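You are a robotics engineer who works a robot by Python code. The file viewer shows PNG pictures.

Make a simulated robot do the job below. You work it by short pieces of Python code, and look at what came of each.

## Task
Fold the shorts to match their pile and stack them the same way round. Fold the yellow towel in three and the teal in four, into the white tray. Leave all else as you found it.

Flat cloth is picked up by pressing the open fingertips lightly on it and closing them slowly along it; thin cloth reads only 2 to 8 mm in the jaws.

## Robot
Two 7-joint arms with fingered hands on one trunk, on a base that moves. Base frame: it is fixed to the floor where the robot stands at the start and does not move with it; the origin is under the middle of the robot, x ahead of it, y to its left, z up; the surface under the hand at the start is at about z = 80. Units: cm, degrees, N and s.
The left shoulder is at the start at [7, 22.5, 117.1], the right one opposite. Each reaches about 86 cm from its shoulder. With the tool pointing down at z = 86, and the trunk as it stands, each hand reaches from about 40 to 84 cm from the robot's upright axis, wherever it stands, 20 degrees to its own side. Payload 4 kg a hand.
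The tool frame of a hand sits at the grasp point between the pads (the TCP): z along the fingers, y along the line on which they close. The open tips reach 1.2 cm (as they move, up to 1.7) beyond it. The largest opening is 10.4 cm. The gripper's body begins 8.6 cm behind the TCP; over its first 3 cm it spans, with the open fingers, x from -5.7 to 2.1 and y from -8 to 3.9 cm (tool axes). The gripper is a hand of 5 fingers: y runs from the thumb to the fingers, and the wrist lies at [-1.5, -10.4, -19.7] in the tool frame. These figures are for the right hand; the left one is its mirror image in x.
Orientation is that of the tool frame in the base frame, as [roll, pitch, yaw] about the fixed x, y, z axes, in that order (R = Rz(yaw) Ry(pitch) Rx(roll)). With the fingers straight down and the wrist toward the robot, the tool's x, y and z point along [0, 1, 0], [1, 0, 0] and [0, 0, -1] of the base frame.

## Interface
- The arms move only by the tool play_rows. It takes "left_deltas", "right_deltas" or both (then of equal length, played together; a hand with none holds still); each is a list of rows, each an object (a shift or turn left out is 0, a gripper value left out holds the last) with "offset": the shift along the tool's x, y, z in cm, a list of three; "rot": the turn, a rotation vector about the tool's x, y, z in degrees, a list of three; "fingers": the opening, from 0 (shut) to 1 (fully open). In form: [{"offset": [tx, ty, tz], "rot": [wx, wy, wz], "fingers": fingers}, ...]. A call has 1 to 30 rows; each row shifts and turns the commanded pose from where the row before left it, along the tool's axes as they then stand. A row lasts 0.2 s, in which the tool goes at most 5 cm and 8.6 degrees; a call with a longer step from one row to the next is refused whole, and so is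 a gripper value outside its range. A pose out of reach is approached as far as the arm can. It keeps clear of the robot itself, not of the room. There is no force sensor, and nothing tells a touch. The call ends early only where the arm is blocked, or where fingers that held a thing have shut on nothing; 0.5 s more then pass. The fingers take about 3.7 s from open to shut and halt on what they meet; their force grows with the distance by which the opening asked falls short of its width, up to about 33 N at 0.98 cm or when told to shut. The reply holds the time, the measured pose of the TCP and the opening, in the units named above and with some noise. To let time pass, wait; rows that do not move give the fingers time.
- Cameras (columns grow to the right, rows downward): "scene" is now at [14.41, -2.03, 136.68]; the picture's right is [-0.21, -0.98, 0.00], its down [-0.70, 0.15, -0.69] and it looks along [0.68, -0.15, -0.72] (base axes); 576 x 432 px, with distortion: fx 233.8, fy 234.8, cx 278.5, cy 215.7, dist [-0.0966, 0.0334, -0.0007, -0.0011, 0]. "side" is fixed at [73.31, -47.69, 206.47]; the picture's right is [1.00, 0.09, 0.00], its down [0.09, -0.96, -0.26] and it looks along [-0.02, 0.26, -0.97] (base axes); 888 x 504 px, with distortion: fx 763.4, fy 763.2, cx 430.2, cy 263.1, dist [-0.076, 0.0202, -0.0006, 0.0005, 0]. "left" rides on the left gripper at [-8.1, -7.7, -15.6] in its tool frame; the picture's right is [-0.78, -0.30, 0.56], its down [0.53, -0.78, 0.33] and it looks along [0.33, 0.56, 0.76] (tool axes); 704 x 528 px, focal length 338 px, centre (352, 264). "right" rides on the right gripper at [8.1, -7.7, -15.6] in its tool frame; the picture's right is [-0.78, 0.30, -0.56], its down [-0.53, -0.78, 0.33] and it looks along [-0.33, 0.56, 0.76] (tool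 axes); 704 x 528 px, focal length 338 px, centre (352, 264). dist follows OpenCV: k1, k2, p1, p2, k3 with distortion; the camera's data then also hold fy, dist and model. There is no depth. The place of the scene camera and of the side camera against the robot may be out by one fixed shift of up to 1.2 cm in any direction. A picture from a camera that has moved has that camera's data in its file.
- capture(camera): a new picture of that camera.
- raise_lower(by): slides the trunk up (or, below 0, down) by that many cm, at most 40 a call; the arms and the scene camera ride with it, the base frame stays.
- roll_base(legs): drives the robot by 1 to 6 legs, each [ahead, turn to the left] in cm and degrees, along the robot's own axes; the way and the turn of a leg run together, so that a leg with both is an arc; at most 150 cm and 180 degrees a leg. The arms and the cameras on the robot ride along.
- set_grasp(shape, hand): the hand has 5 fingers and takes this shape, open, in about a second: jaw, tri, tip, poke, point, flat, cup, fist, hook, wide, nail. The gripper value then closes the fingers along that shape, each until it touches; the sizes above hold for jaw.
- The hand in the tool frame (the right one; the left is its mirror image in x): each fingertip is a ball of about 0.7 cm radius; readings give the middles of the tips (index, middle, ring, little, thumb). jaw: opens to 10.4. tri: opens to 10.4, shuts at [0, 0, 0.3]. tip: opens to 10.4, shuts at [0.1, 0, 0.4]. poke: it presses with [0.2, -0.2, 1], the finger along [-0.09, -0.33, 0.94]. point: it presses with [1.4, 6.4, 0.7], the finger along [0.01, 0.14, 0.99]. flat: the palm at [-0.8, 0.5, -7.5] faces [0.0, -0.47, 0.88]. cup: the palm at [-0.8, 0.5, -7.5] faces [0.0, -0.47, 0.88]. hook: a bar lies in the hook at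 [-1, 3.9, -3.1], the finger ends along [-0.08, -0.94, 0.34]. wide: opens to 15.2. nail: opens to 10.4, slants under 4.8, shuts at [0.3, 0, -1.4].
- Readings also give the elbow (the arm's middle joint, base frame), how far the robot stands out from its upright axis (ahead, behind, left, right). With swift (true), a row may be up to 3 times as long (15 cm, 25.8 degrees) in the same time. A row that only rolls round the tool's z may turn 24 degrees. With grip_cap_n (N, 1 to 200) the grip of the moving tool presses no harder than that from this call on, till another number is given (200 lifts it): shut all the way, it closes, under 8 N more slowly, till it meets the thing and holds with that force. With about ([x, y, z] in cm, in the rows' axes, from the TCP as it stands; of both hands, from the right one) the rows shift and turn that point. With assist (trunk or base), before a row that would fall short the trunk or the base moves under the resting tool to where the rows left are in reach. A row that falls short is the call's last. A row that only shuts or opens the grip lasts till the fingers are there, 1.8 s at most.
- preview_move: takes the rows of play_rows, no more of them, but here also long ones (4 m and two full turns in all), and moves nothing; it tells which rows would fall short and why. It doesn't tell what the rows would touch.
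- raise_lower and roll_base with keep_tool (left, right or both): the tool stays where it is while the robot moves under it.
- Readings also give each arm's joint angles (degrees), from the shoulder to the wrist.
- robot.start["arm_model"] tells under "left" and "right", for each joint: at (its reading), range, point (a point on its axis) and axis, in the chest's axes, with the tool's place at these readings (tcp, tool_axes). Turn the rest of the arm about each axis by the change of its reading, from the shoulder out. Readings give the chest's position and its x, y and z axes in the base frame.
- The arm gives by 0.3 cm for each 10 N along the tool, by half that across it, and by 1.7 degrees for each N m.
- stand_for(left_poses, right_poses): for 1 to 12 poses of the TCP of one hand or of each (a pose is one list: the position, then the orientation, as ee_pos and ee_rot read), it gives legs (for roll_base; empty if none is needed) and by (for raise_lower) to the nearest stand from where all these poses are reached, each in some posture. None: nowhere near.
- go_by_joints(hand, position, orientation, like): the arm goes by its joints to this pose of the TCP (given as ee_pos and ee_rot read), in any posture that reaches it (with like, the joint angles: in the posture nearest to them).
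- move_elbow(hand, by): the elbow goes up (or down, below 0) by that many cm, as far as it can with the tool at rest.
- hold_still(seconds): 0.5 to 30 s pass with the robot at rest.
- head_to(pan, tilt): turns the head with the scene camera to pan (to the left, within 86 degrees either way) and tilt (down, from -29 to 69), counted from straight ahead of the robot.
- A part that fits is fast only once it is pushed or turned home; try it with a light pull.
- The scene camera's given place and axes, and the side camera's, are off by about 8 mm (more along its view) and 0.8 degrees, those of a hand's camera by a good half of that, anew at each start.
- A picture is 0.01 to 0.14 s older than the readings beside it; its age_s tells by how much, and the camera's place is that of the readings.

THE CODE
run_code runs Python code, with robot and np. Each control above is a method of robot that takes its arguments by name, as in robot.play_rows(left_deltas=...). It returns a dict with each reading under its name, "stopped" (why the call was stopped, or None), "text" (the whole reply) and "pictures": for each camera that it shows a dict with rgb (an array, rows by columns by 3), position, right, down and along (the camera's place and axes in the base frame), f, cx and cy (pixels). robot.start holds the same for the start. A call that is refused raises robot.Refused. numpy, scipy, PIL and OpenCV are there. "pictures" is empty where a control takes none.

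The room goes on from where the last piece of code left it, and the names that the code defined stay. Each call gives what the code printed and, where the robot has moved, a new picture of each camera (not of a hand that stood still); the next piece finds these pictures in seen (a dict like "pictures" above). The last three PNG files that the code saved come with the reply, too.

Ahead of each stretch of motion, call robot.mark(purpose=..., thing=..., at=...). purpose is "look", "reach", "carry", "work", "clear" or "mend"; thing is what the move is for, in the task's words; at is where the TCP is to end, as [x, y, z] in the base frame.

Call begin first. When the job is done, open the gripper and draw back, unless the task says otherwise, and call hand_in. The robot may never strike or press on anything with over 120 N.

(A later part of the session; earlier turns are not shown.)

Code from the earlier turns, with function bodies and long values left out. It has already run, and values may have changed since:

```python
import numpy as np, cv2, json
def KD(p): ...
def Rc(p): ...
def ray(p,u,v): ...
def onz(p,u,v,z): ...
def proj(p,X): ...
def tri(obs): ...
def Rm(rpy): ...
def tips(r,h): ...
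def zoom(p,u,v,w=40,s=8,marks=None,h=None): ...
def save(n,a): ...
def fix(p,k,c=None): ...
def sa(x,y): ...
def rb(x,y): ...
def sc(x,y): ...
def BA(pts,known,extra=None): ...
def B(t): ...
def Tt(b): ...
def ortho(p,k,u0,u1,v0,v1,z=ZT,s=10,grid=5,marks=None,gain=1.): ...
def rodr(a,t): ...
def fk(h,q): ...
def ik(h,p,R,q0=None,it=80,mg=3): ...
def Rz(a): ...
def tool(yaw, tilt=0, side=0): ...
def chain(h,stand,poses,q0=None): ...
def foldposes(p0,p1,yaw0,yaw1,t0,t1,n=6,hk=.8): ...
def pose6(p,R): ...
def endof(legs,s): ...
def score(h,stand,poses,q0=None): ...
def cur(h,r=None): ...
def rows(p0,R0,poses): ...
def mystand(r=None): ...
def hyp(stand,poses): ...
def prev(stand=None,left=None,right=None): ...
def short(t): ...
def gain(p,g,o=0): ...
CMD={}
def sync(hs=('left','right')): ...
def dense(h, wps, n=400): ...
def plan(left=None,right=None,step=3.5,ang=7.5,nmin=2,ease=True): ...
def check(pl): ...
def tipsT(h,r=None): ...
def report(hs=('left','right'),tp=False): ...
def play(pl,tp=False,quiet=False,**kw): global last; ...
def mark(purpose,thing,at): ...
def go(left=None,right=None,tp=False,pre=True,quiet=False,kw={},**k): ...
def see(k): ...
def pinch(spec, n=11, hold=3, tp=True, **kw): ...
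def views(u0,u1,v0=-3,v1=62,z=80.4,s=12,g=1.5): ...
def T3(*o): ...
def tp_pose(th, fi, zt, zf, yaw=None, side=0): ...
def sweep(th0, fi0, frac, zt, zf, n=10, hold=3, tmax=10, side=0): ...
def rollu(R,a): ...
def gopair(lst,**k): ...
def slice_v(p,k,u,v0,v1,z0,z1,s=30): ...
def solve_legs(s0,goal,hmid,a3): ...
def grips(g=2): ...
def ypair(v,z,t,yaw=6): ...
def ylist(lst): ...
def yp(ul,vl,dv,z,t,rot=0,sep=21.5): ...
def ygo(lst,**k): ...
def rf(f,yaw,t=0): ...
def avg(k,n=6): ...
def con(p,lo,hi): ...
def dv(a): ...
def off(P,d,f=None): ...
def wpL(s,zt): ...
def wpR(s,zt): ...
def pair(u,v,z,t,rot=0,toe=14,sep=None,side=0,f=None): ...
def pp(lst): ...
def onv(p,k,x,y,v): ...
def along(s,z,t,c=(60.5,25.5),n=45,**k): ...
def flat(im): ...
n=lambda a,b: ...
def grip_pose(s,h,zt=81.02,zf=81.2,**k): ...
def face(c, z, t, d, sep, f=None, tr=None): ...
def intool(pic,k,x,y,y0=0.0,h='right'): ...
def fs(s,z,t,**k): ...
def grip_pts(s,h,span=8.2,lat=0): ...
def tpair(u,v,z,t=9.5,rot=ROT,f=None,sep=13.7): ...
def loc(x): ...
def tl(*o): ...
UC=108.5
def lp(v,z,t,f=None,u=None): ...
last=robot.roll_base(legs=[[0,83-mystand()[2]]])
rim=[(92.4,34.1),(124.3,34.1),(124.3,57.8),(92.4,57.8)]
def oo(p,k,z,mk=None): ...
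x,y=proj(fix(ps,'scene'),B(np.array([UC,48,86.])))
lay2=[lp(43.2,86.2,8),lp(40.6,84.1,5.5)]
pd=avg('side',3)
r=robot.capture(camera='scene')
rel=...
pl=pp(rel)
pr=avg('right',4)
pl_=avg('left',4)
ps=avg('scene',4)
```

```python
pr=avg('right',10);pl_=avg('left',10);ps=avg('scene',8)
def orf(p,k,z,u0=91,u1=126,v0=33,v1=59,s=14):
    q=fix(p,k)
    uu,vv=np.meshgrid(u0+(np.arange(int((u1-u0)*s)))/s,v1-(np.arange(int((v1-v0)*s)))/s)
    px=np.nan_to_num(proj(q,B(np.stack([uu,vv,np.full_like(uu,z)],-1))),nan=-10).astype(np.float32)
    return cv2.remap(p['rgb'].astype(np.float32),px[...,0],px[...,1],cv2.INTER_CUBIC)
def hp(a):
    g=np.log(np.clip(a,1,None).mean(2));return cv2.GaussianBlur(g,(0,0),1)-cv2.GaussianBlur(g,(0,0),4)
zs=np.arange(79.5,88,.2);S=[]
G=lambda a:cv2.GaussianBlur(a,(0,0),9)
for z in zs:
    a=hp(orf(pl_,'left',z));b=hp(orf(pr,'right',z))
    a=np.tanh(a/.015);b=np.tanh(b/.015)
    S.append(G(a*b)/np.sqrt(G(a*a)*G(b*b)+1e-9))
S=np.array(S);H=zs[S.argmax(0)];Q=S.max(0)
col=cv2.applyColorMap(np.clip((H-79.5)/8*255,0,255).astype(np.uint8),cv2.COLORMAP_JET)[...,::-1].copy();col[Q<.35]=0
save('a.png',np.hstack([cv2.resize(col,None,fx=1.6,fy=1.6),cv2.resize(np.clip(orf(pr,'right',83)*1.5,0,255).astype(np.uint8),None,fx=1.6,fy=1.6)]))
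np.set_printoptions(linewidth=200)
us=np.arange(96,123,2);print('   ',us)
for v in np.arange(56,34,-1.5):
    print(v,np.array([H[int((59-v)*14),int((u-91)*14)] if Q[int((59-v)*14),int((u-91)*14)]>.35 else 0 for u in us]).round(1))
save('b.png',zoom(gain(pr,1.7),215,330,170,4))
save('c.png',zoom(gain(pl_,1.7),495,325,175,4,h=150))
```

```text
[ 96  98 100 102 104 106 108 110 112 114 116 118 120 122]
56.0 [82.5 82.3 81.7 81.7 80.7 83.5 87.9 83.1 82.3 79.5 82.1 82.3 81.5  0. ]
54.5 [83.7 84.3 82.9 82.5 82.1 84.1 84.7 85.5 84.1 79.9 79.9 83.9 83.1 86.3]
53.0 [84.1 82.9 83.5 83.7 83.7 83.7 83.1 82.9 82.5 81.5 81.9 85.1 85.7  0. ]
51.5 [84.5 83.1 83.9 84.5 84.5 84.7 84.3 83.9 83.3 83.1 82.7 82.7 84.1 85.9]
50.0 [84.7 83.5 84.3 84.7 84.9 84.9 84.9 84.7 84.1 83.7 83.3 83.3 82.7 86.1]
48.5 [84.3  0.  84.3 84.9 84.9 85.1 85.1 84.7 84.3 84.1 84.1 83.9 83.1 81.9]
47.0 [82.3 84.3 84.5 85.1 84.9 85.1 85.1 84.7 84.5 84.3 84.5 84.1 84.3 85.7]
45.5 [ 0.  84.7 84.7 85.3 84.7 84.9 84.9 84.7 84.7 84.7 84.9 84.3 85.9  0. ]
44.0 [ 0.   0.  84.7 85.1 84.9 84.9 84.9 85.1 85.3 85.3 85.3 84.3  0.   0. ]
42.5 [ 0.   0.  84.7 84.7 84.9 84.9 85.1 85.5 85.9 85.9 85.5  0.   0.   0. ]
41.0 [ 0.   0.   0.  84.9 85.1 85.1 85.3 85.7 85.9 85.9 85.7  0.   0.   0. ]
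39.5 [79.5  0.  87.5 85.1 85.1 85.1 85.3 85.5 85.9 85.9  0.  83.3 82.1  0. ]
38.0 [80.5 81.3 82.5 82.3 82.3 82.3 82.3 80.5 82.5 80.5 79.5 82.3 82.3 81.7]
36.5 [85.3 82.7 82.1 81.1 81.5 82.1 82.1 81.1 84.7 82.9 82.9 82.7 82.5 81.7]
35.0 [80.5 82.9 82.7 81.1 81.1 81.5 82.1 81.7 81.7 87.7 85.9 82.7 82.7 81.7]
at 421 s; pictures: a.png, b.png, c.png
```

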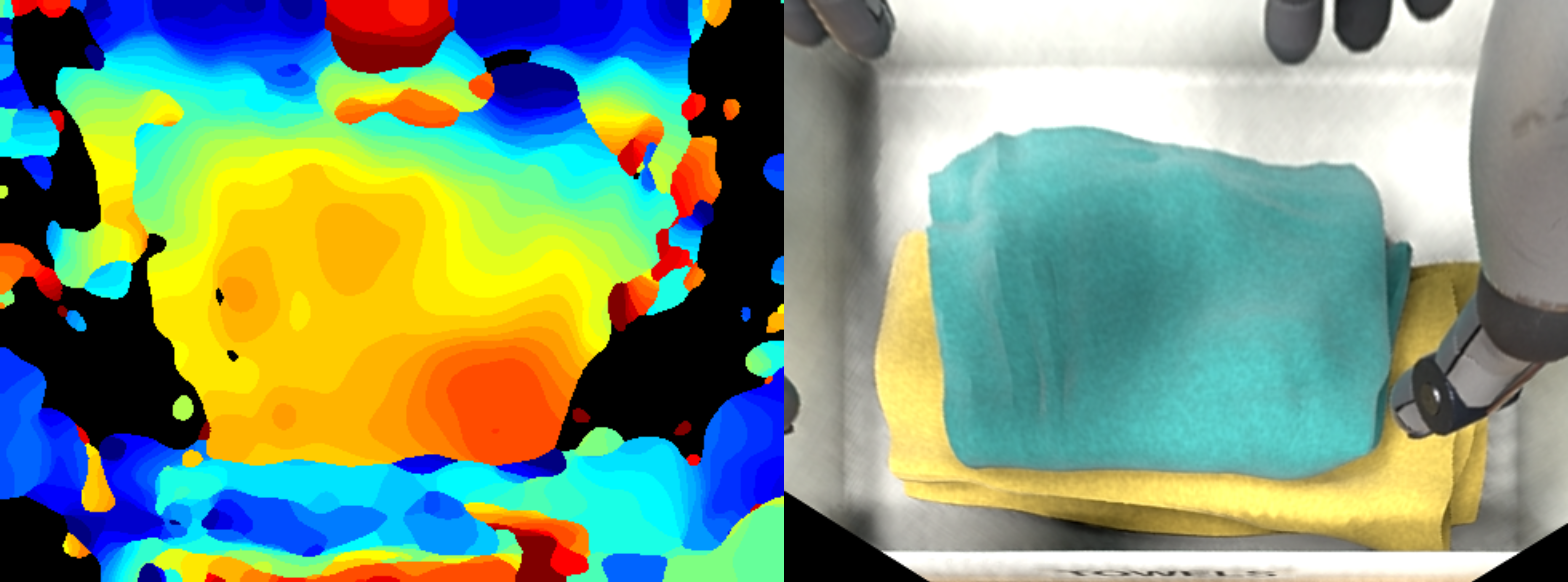

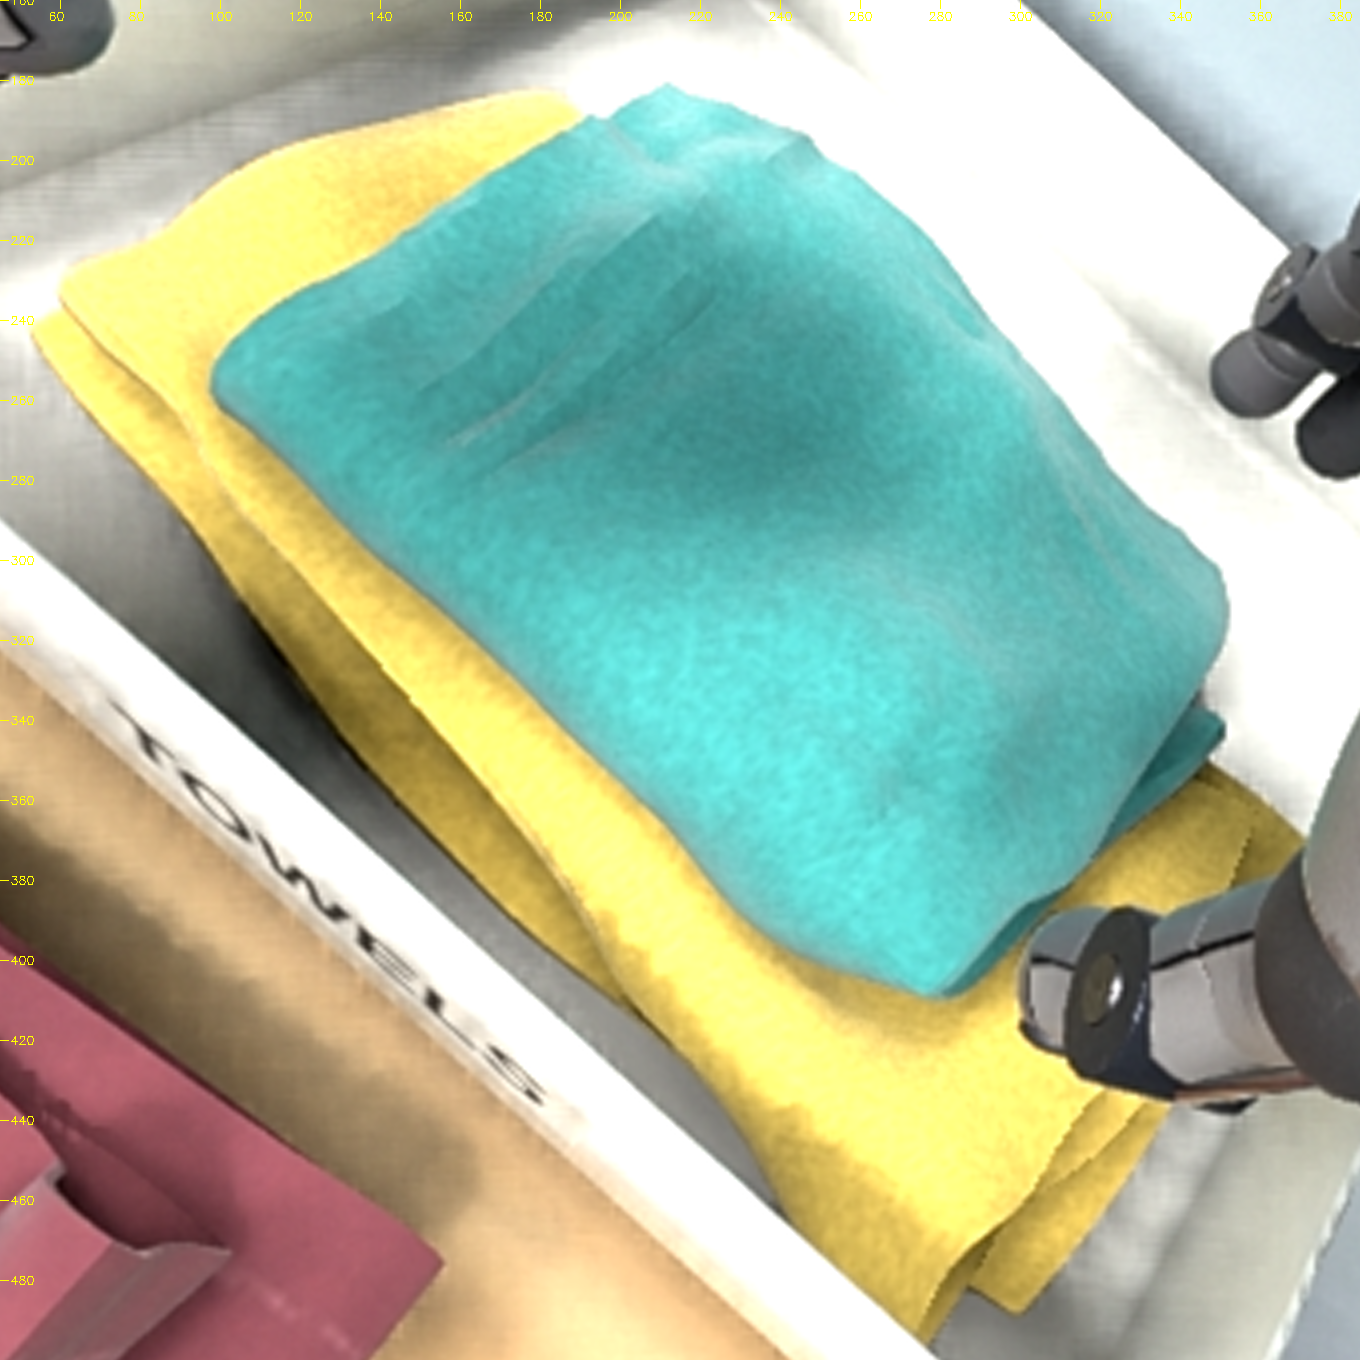

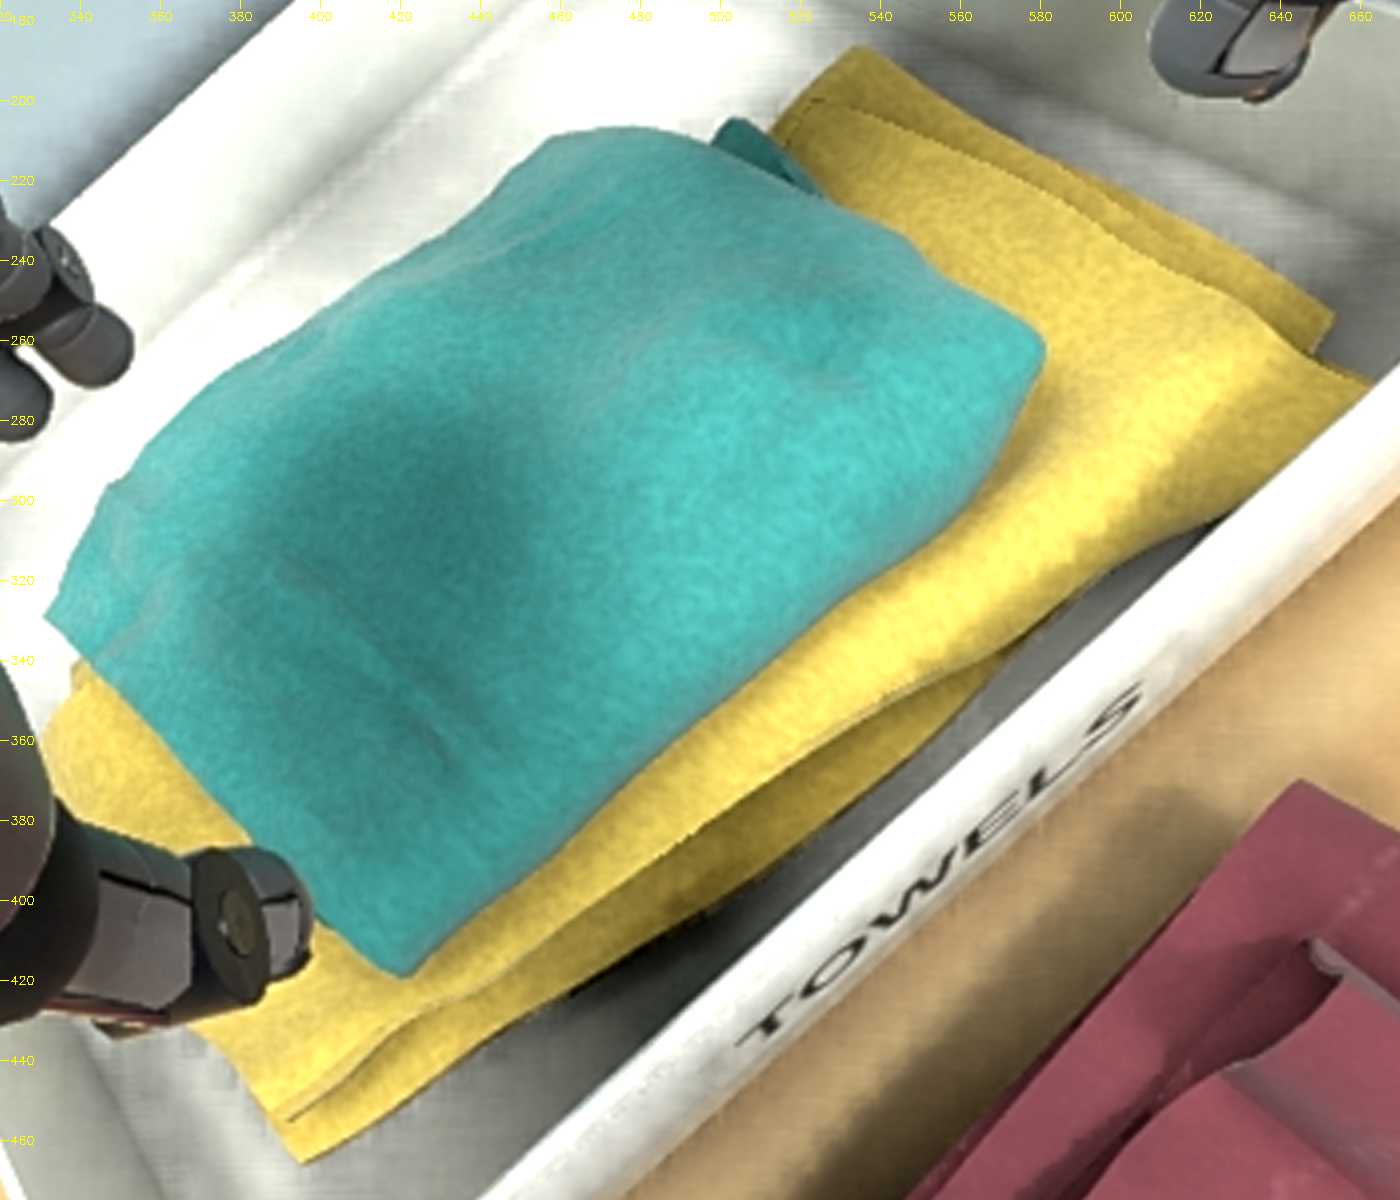

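```python
for nm,a,b in [('teal top far-left',(212,182),(331,329)),('teal top far-right',(348,300),(458,211)),('teal under far-right',(350,342),(503,205)),('teal front-left',(98,256),(421,419)),('teal front-right',(281,409),(581,262)),('teal far notch',(246,194),(346,297)),
 ('yel front-left low',(53,243),(396,466)),('yel front-left top',(60,233),(391,456)),('yel front-right low',(299,488),(653,254)),('yel far-right low',(372,372),(535,187))]:
    print(nm,T3((pr,'right',*a),(pl_,'left',*b)))
save('a.png',zoom(gain(ps,1.4),316,170,48,12,h=26))
save('b.png',zoom(gain(pr,2.0),320,340,50,10))
save('c.png',zoom(gain(pl_,2.0),490,220,50,10))
```

```text
teal top far-left (array([97.38, 51.42, 82.65]), [0.04, 0.04])
teal top far-right (array([116.07,  51.5 ,  83.12]), [0.09, 0.09])
teal under far-right (array([118.64,  47.53,  83.81]), [0.06, 0.06])
teal front-left (array([99.8 , 37.76, 84.52]), [0.06, 0.06])
teal front-right (array([117.04,  38.37,  84.63]), [0.04, 0.04])
teal far notch (array([100.95,  52.17,  84.03]), [0.05, 0.05])
yel front-left low (array([95.19, 37.5 , 80.82]), [0.01, 0.01])
yel front-left top (array([95.77, 37.81, 82.61]), [0.04, 0.04])
yel front-right low (array([122.42,  36.31,  80.9 ]), [0.05, 0.05])
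yel far-right low (array([122.09,  46.96,  83.34]), [0.01, 0.01])
at 421 s; pictures: a.png, b.png, c.png
```

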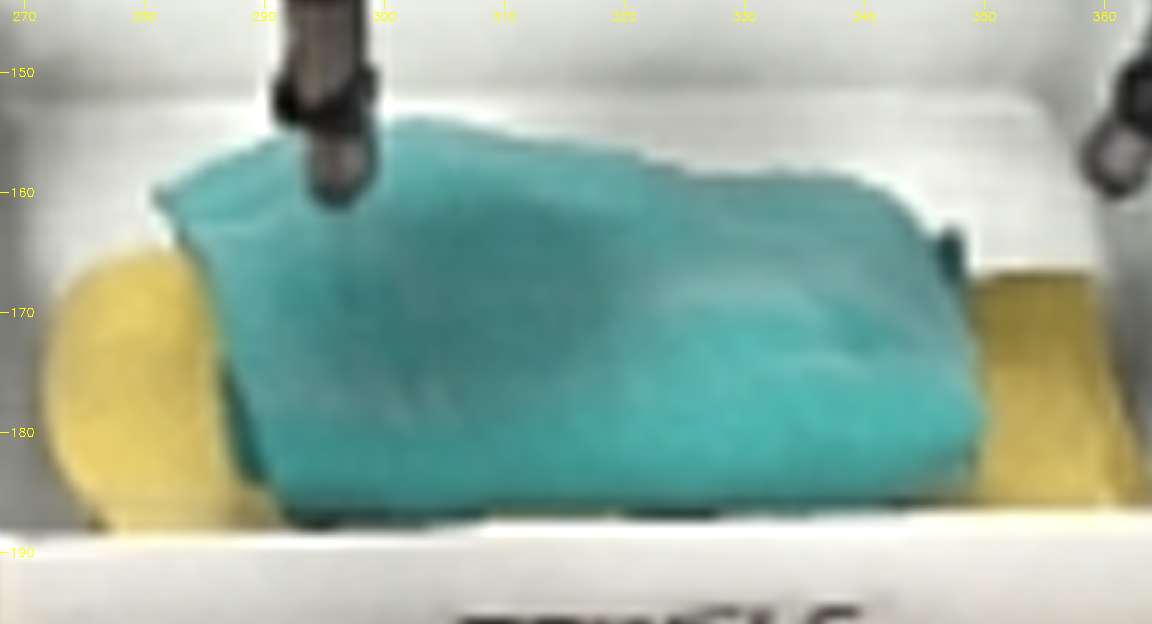

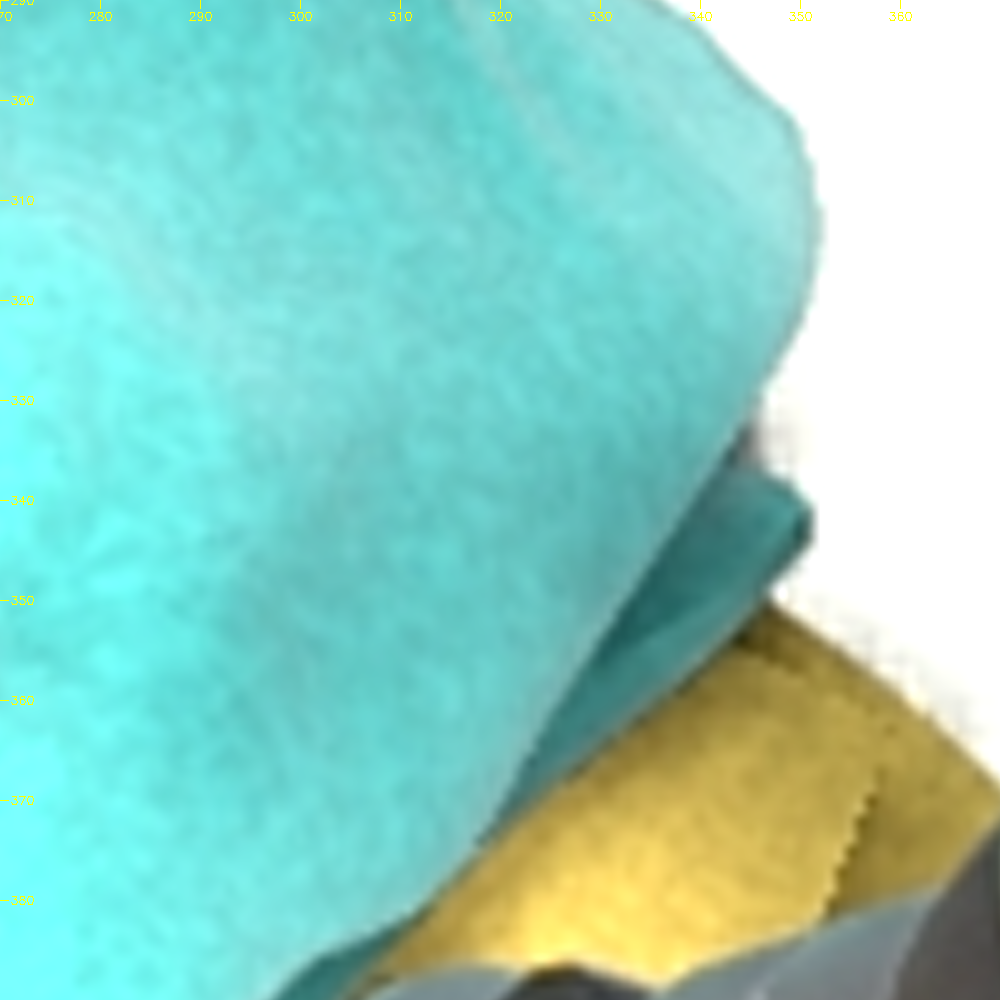

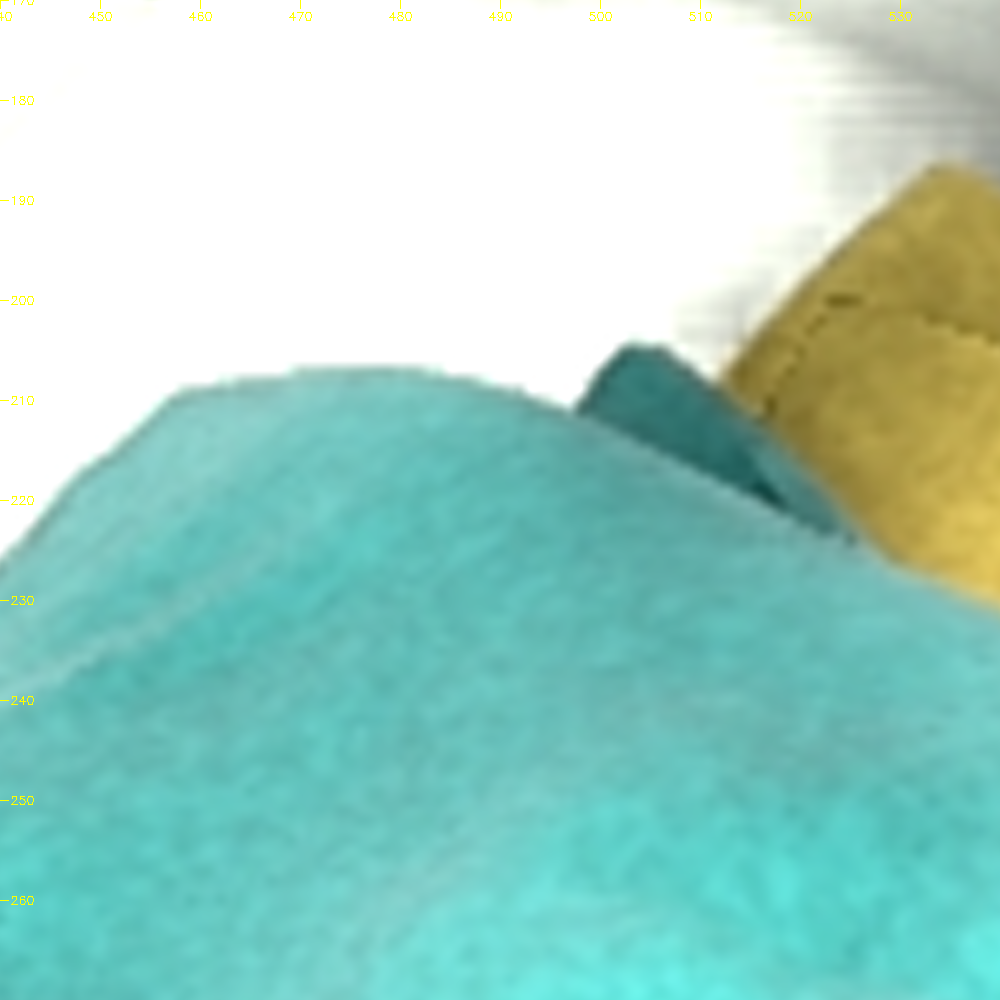

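```python
Lw=[(np.array([90,39.5,97.]),tool(66,12,-8),0.9),(np.array([79,38,95.]),tool(60,16,-8),1.0)]
Rw=[(np.array([127,39,97.]),tool(112,12,8),0.9),(np.array([138,37,95.]),tool(116,16,8),1.0)]
for h,W,tgt,cm in(('left',Lw,[98,47,83.5],[-8.1,-7.7,-15.6]),('right',Rw,[118,47,83.5],[8.1,-7.7,-15.6])):
    p,R,_=W[-1];c=p+R@np.array(cm);d=R.T@(np.array(tgt)-c);m=-1 if h=='left' else 1
    ax=np.array([[-0.78,.30*m,-.56*m],[-.53*m,-.78,.33],[-.33*m,.56,.76]]);q=ax@d
    print(h,c.round(1),(352+338*q[0]/q[2]).round(),(264+338*q[1]/q[2]).round())
print(check(plan(left=Lw,right=Rw)))
```

```text
left [ 78.1  24.7 108.8] 476.0 204.0
right [138.   23.7 108.8] 216.0 194.0
every row is in reach
at 421 s; pictures: scene, side
```

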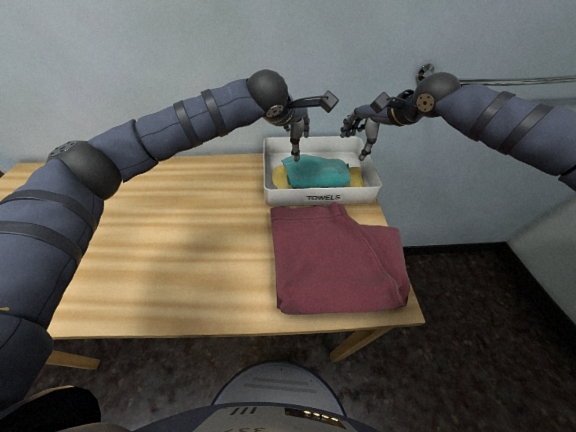

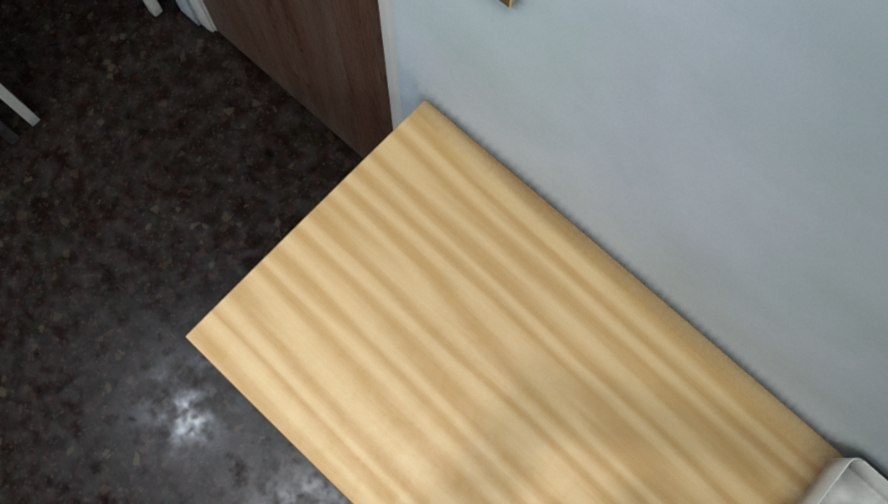

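```python
Lw=[(np.array([91,40,96.5]),tool(66,8,-8),0.9),(np.array([80,40,94.]),tool(58,7,-8),1.0)]
Rw=[(np.array([126,40,96.5]),tool(114,8,8),0.9),(np.array([137,39,94.]),tool(120,7,8),1.0)]
mark('clear','teal towel',[137,39,94])
go(left=Lw,right=Rw,step=3.5)
pr0,pl0=pr,pl_
pr=avg('right',10);pl_=avg('left',10);ps=avg('scene',8)
a=proj(fix(pr,'right'),B(np.array([114,45,83.5])));b=proj(fix(pl_,'left'),B(np.array([102,45,83.5])))
save('a.png',zoom(gain(pr,1.7),int(a[0]),int(a[1]),115,6,h=95))
save('b.png',zoom(gain(pl_,1.7),int(b[0]),int(b[1]),115,6,h=95))
save('c.png',zoom(gain(ps,1.3),335,225,100,5))
```

```text
left at [79.91 40.04 94.15] err [-0.09  0.04  0.15] rot err [ 0.3 -0.1  0.2] open 10.22 elbow [ 49.   9. 108.]
right at [136.97  38.93  94.04] err [-0.03 -0.07  0.04] rot err [0.  0.2 0.2] open 9.84 elbow [142.  -1. 110.]
at 423 s; pictures: scene, right, left, side, a.png, b.png, c.png
```

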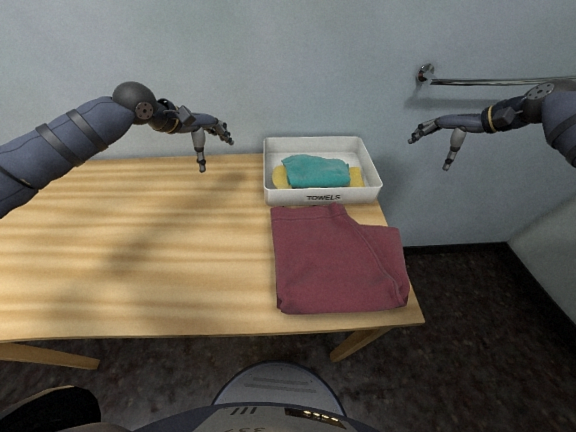

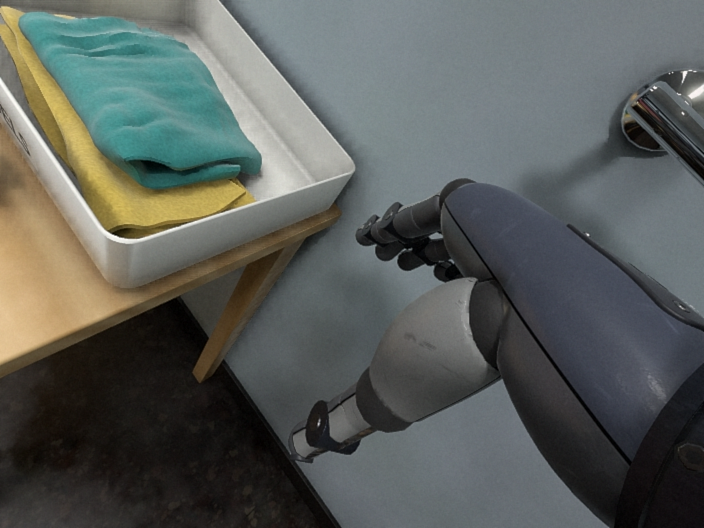

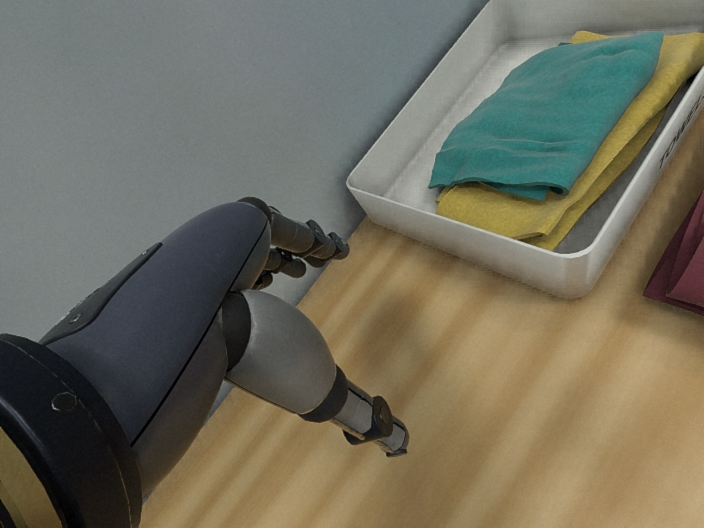

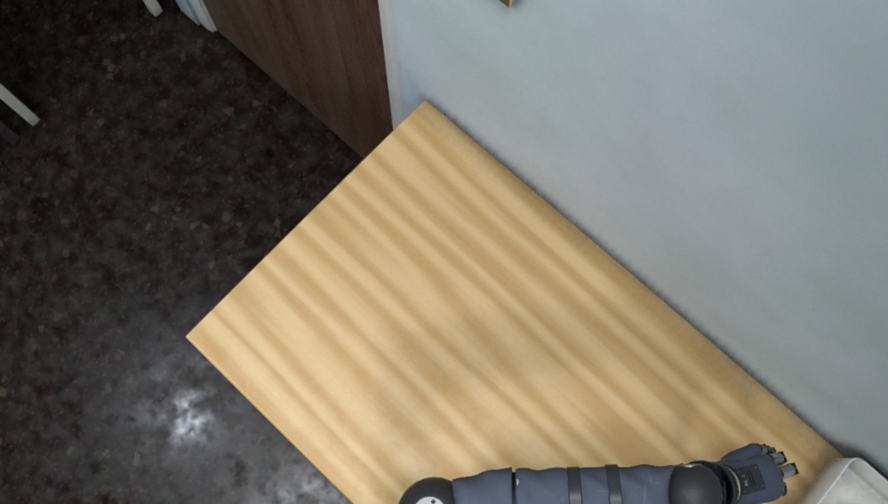

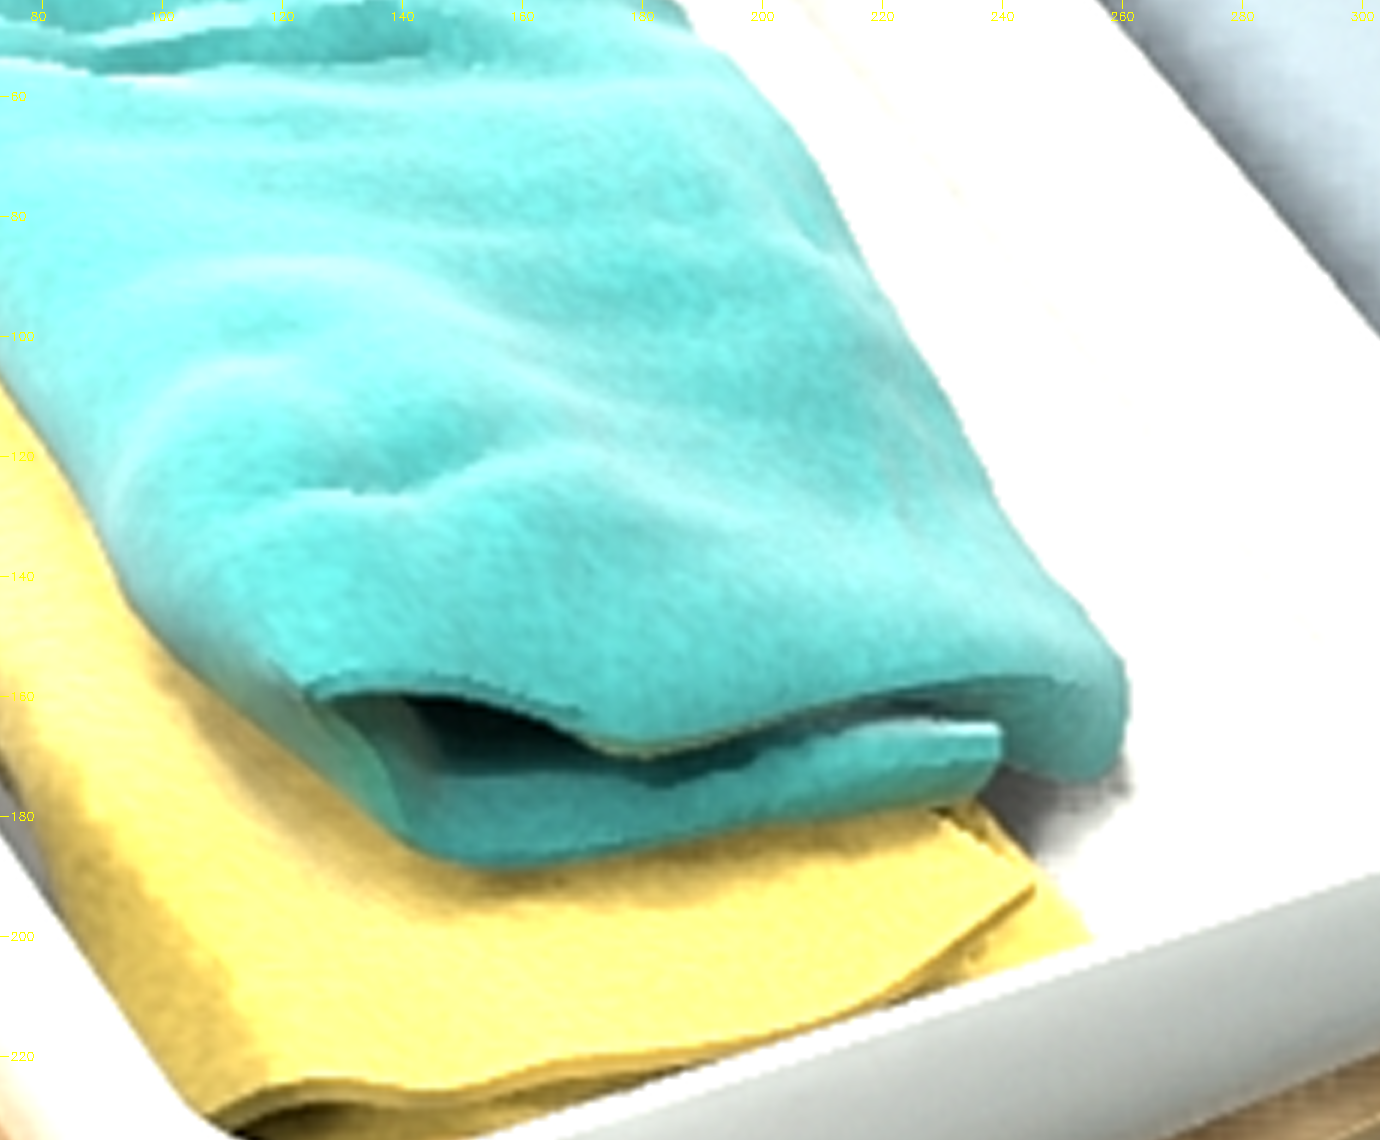

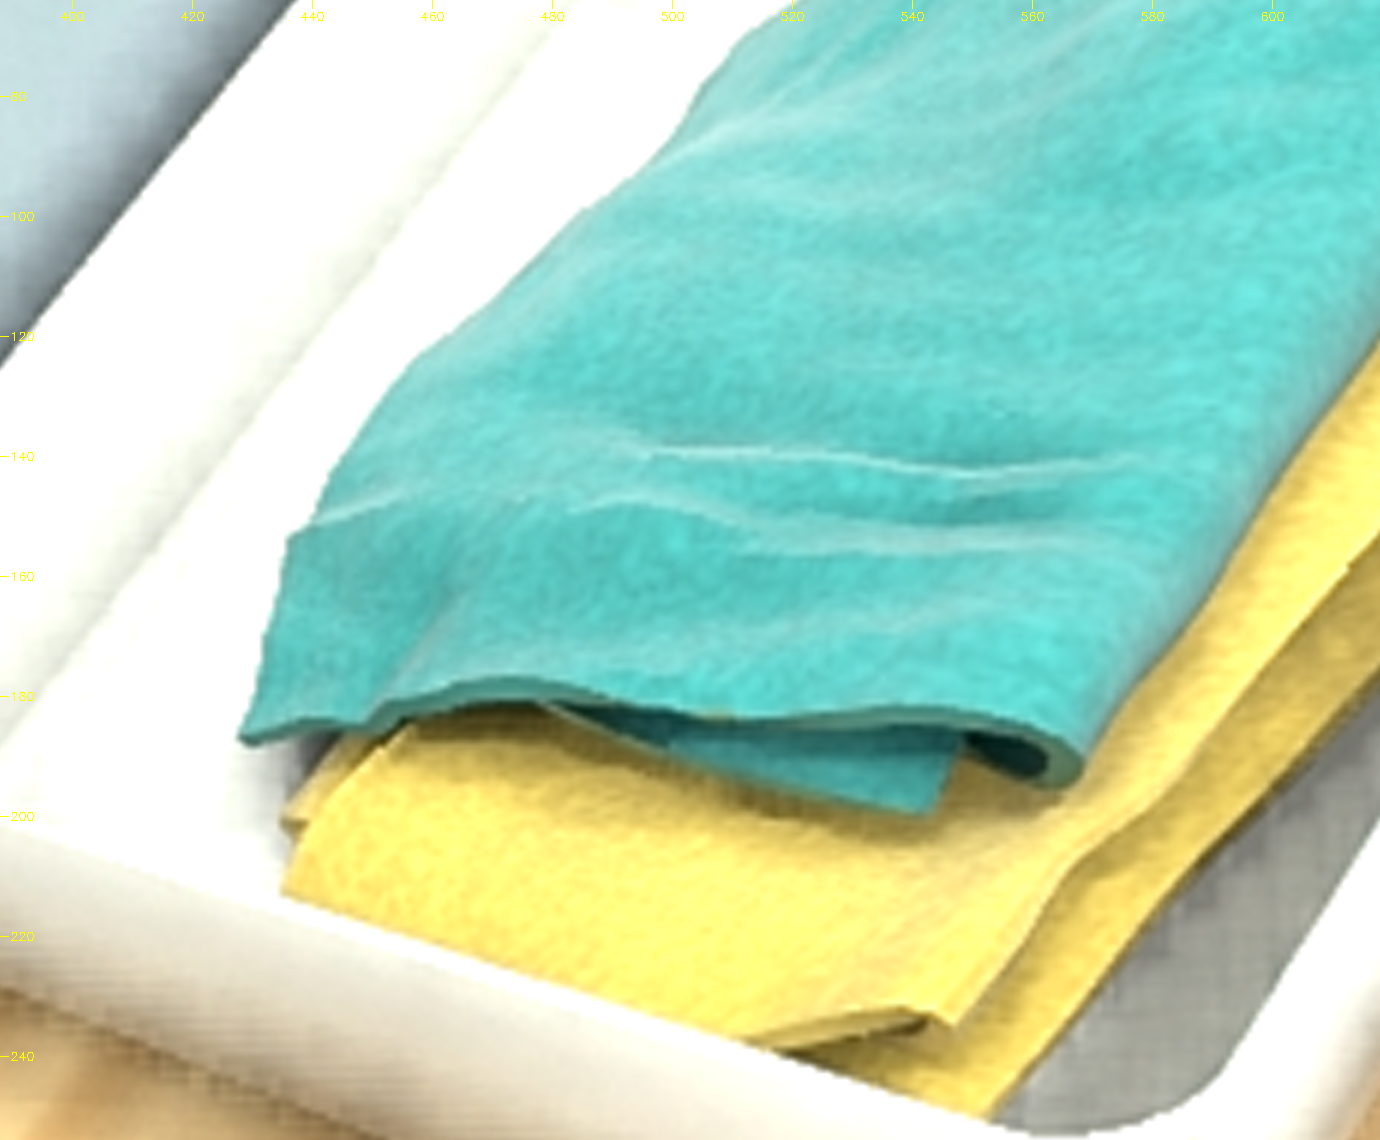

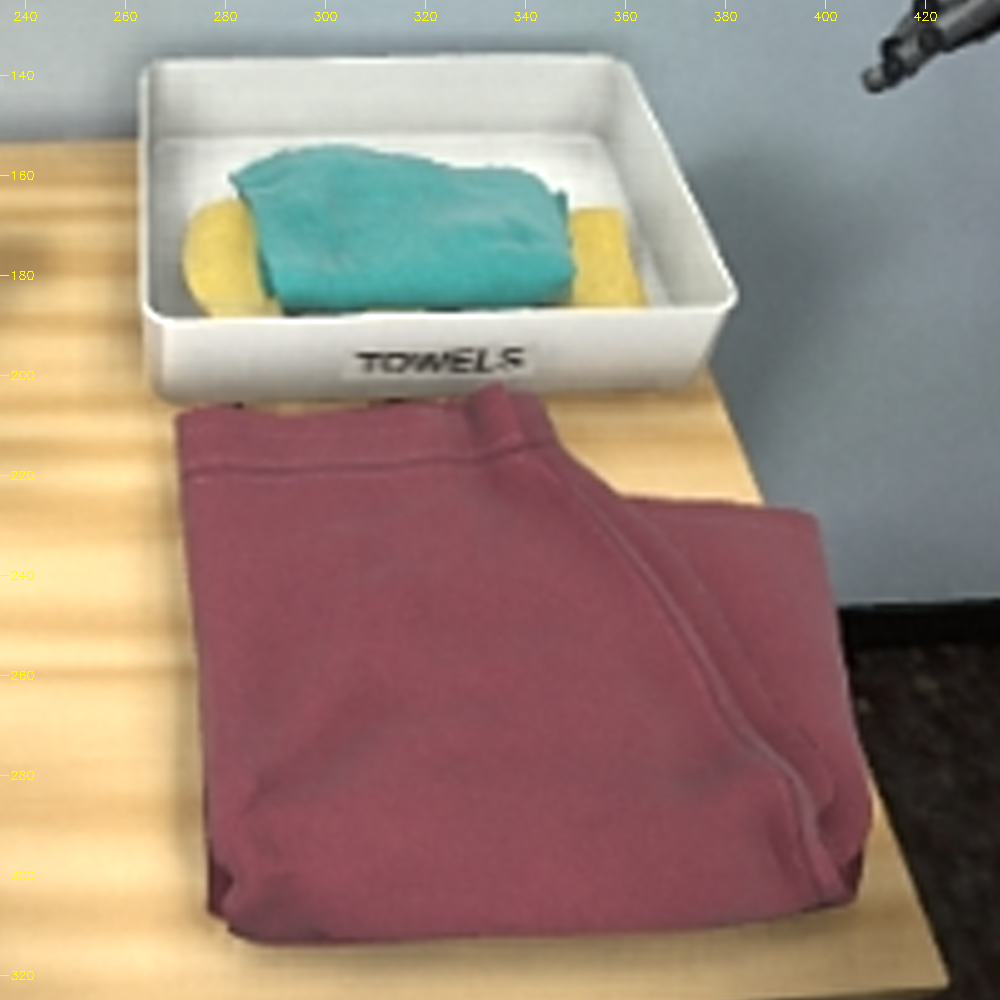

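```python
print('under R corner',T3((pr,'right',239.5,165.5),(pr0,'right',350,342),(pl0,'left',504,205)))
print('top R corner upper',T3((pr,'right',260.5,154),(pr0,'right',348,300),(pl0,'left',458,210)))
print('top R corner low (z=80.8..81.5)',Tt(onz(fix(pr,'right'),256,173,80.8)).round(1),Tt(onz(fix(pr,'right'),256,173,81.5)).round(1))
print('front R',T3((pr,'right',124,159),(pr0,'right',281,409),(pl0,'left',581,262)))
print('top L corner',T3((pl_,'left',428,187),(pr0,'right',212,182),(pl0,'left',331,329)))
print('front L',T3((pl_,'left',569,191),(pr0,'right',98,256),(pl0,'left',421,419)))
print('inner L fold',Tt(onz(fix(pl_,'left'),543,199,83.3)).round(1))
print('yellow top L far',Tt(onz(fix(pl_,'left'),435,212,82.5)).round(1),'top R far',T3((pr,'right',245,192),(pl0,'left',524,200),(pr0,'right',358,367)))
save('a.png',np.hstack([oo(pl_,'left',83.3),oo(pr,'right',83.3),oo(ps,'scene',83.3)]))
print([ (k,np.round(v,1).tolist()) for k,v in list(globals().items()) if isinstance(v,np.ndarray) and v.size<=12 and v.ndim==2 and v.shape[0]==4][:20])
```

```text
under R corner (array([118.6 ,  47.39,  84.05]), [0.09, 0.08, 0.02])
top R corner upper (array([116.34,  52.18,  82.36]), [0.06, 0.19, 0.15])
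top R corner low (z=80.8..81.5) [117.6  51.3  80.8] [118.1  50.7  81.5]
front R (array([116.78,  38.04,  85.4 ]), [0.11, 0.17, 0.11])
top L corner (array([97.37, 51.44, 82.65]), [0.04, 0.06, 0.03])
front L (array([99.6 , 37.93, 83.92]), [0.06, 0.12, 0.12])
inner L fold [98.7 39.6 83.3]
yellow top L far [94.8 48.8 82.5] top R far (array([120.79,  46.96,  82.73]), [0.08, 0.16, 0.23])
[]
at 423 s; pictures: a.png
```

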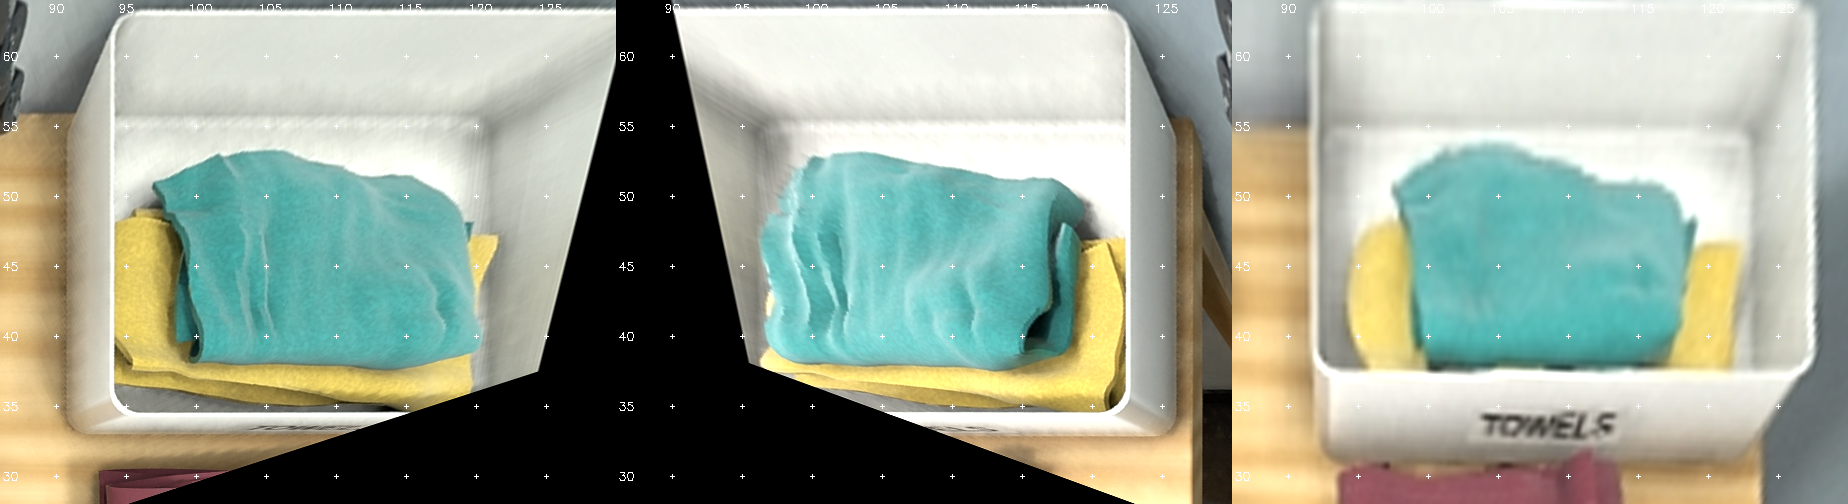

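```python
print(mystand())
def rp(yaw,side,tilt=0):
    R=tool(yaw,tilt,side)
    return [(np.array([125,44,97.]),tool((120+yaw)/2,5,side/2)),(np.array([116.5,50.3,90.]),R),(np.array([116.5,50.3,81.7]),R),(np.array([114.5,50.5,81.7]),R),(np.array([114.5,42,90.]),R),(np.array([116.3,45,85.7]),R)]
for yaw in (140,150,160,170,180):
    for side in (-10,-18,-25):
        print(yaw,side,short(prev(None,right=rp(yaw,side)))[:170])
print(last['right_joint angles'],[j['range'] for j in robot.start['arm_model']['right']['joints']] if 'joints' in robot.start['arm_model']['right'] else robot.start['arm_model']['right'].keys())
```

```text
(np.float64(92.5980889799949), np.float64(-25.142216464861935), np.float64(82.91949378832902), np.float64(112.24))
140 -10 right hand would fall short: row 3, 4 (row 3: the arm is stretched; short by 1.4 cm and 0.0 degrees; another posture of the arm reaches the last pose;
140 -18 every row is in reach
140 -25 every row is in reach
150 -10 right hand would fall short: row 2, 3, 4 (row 2: the arm is stretched; short by 1.6 cm and 2.0 degrees; another posture of the arm reaches the last po
150 -18 every row is in reach
150 -25 every row is in reach
160 -10 right hand would fall short: row 2, 3, 4 (row 2: joint 4 at its end (1 is at the shoulder); short by 4.3 cm and 7.0 degrees; another posture of the ar
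160 -18 right hand would fall short: row 3, 4 (row 3: the arm is stretched; short by 4.2 cm and 0.0 degrees; another posture of the arm reaches the last pose;
160 -25 every row is in reach
170 -10 right hand would fall short: row 2, 3, 4, 5 (row 2: the arm is stretched; short by 6.9 cm and 14.0 degrees; another posture of the arm reaches the las
170 -18 right hand would fall short: row 2, 3, 4 (row 2: the arm is stretched; short by 2.8 cm and 6.0 degrees; another posture of the arm reaches the last po
170 -25 right hand would fall short: row 3, 4 (row 3: the arm is stretched; short by 1.5 cm and 0.0 degrees; another posture of the arm reaches the last pose;
180 -10 right hand would fall short: row 2, 3, 4, 5, 6 (row 2: the arm is stretched; short by 9.0 cm and 21.0 degrees; no clear posture reaches the last pose 
180 -18 right hand would fall short: row 2, 3, 4, 5 (row 2: the arm is stretched; short by 5.8 cm and 15.0 degrees; another posture of the arm reaches the las
180 -25 right hand would fall short: row 2, 3, 4 (row 2: joint 4 at its end (1 is at the shoulder); short by 2.2 cm and 5.0 degrees; another posture of the ar
[84.8, 48.0, -79.1, 49.3, 117.2, -63.0, -41.7] dict_keys(['at', 'range', 'point', 'axis', 'slides', 'tcp', 'tool_axes'])
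at 423 s; pictures: scene, side
```

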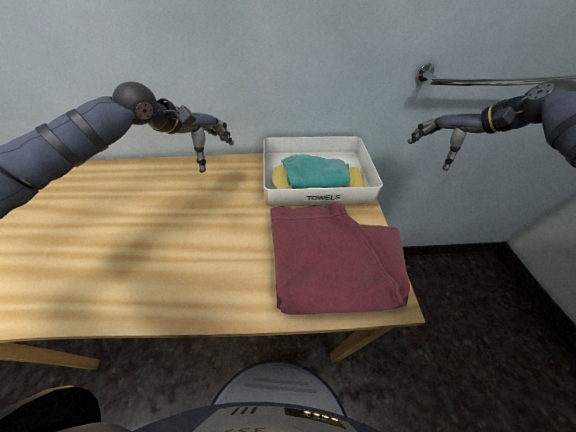

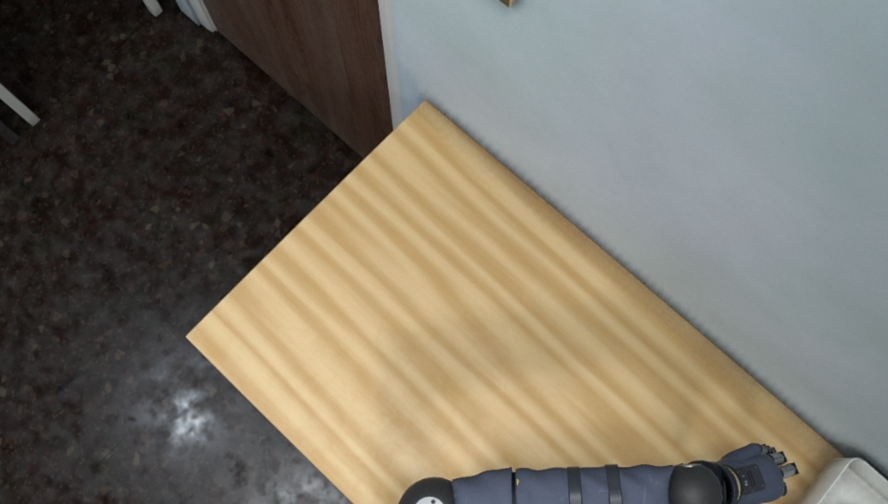

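```python
for hd,cz in ((90,112.3),(97,112.3),(104,112.3),(97,104),(104,104),(110,112.3)):
  for yaw,side in ((172,-18),(180,-18),(180,-12)):
    print(hd,cz,yaw,side,short(prev((92.6,-25.15,hd,cz),right=rp(yaw,side,5)))[:130])
am=robot.start['arm_model']['right'];print(am['range'])
q=dict(pr);save('a.png',zoom(gain(pr,1.5),230,165,45,12,marks=[proj(fix(pr,'right'),B(np.array(x))) for x in [(117.5,48,80.4),(117.5,49,80.4),(117.5,50,80.4),(117.5,51,80.4),(117.5,52,80.4),(117.5,50,81.4),(117.5,50,82.4),(117.5,50,83.4)]]))
```

```text
90 112.3 172 -18 right hand would fall short: row 3, 4 (row 3: the arm is stretched; short by 2.1 cm and 0.0 degrees; another posture of the arm re
90 112.3 180 -18 right hand would fall short: row 2, 3, 4 (row 2: the arm is stretched; short by 1.7 cm and 4.0 degrees; another posture of the arm
90 112.3 180 -12 right hand would fall short: row 2, 3, 4, 5 (row 2: joint 4 at its end (1 is at the shoulder); short by 4.3 cm and 11.0 degrees; a
97 112.3 172 -18 every row is in reach
97 112.3 180 -18 every row is in reach
97 112.3 180 -12 right hand would fall short: row 2, 3, 4 (row 2: the arm is stretched; short by 0.9 cm and 2.0 degrees; another posture of the arm
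104 112.3 172 -18 every row is in reach
104 112.3 180 -18 every row is in reach
104 112.3 180 -12 every row is in reach
97 104 172 -18 every row is in reach
97 104 180 -18 every row is in reach
97 104 180 -12 right hand would fall short: row 2, 3, 4 (row 2: the arm is stretched; short by 1.1 cm and 3.0 degrees; another posture of the arm
104 104 172 -18 every row is in reach
104 104 180 -18 every row is in reach
104 104 180 -12 every row is in reach
110 112.3 172 -18 every row is in reach
110 112.3 180 -18 every row is in reach
110 112.3 180 -12 every row is in reach
[[-66.0, 170.0], [-23.0, 147.0], [-147.0, 147.0], [2.0, 144.0], [-164.0, 164.0], [-115.0, 115.0], [-172.0, 172.0]]
at 423 s; pictures: scene, side, a.png
```

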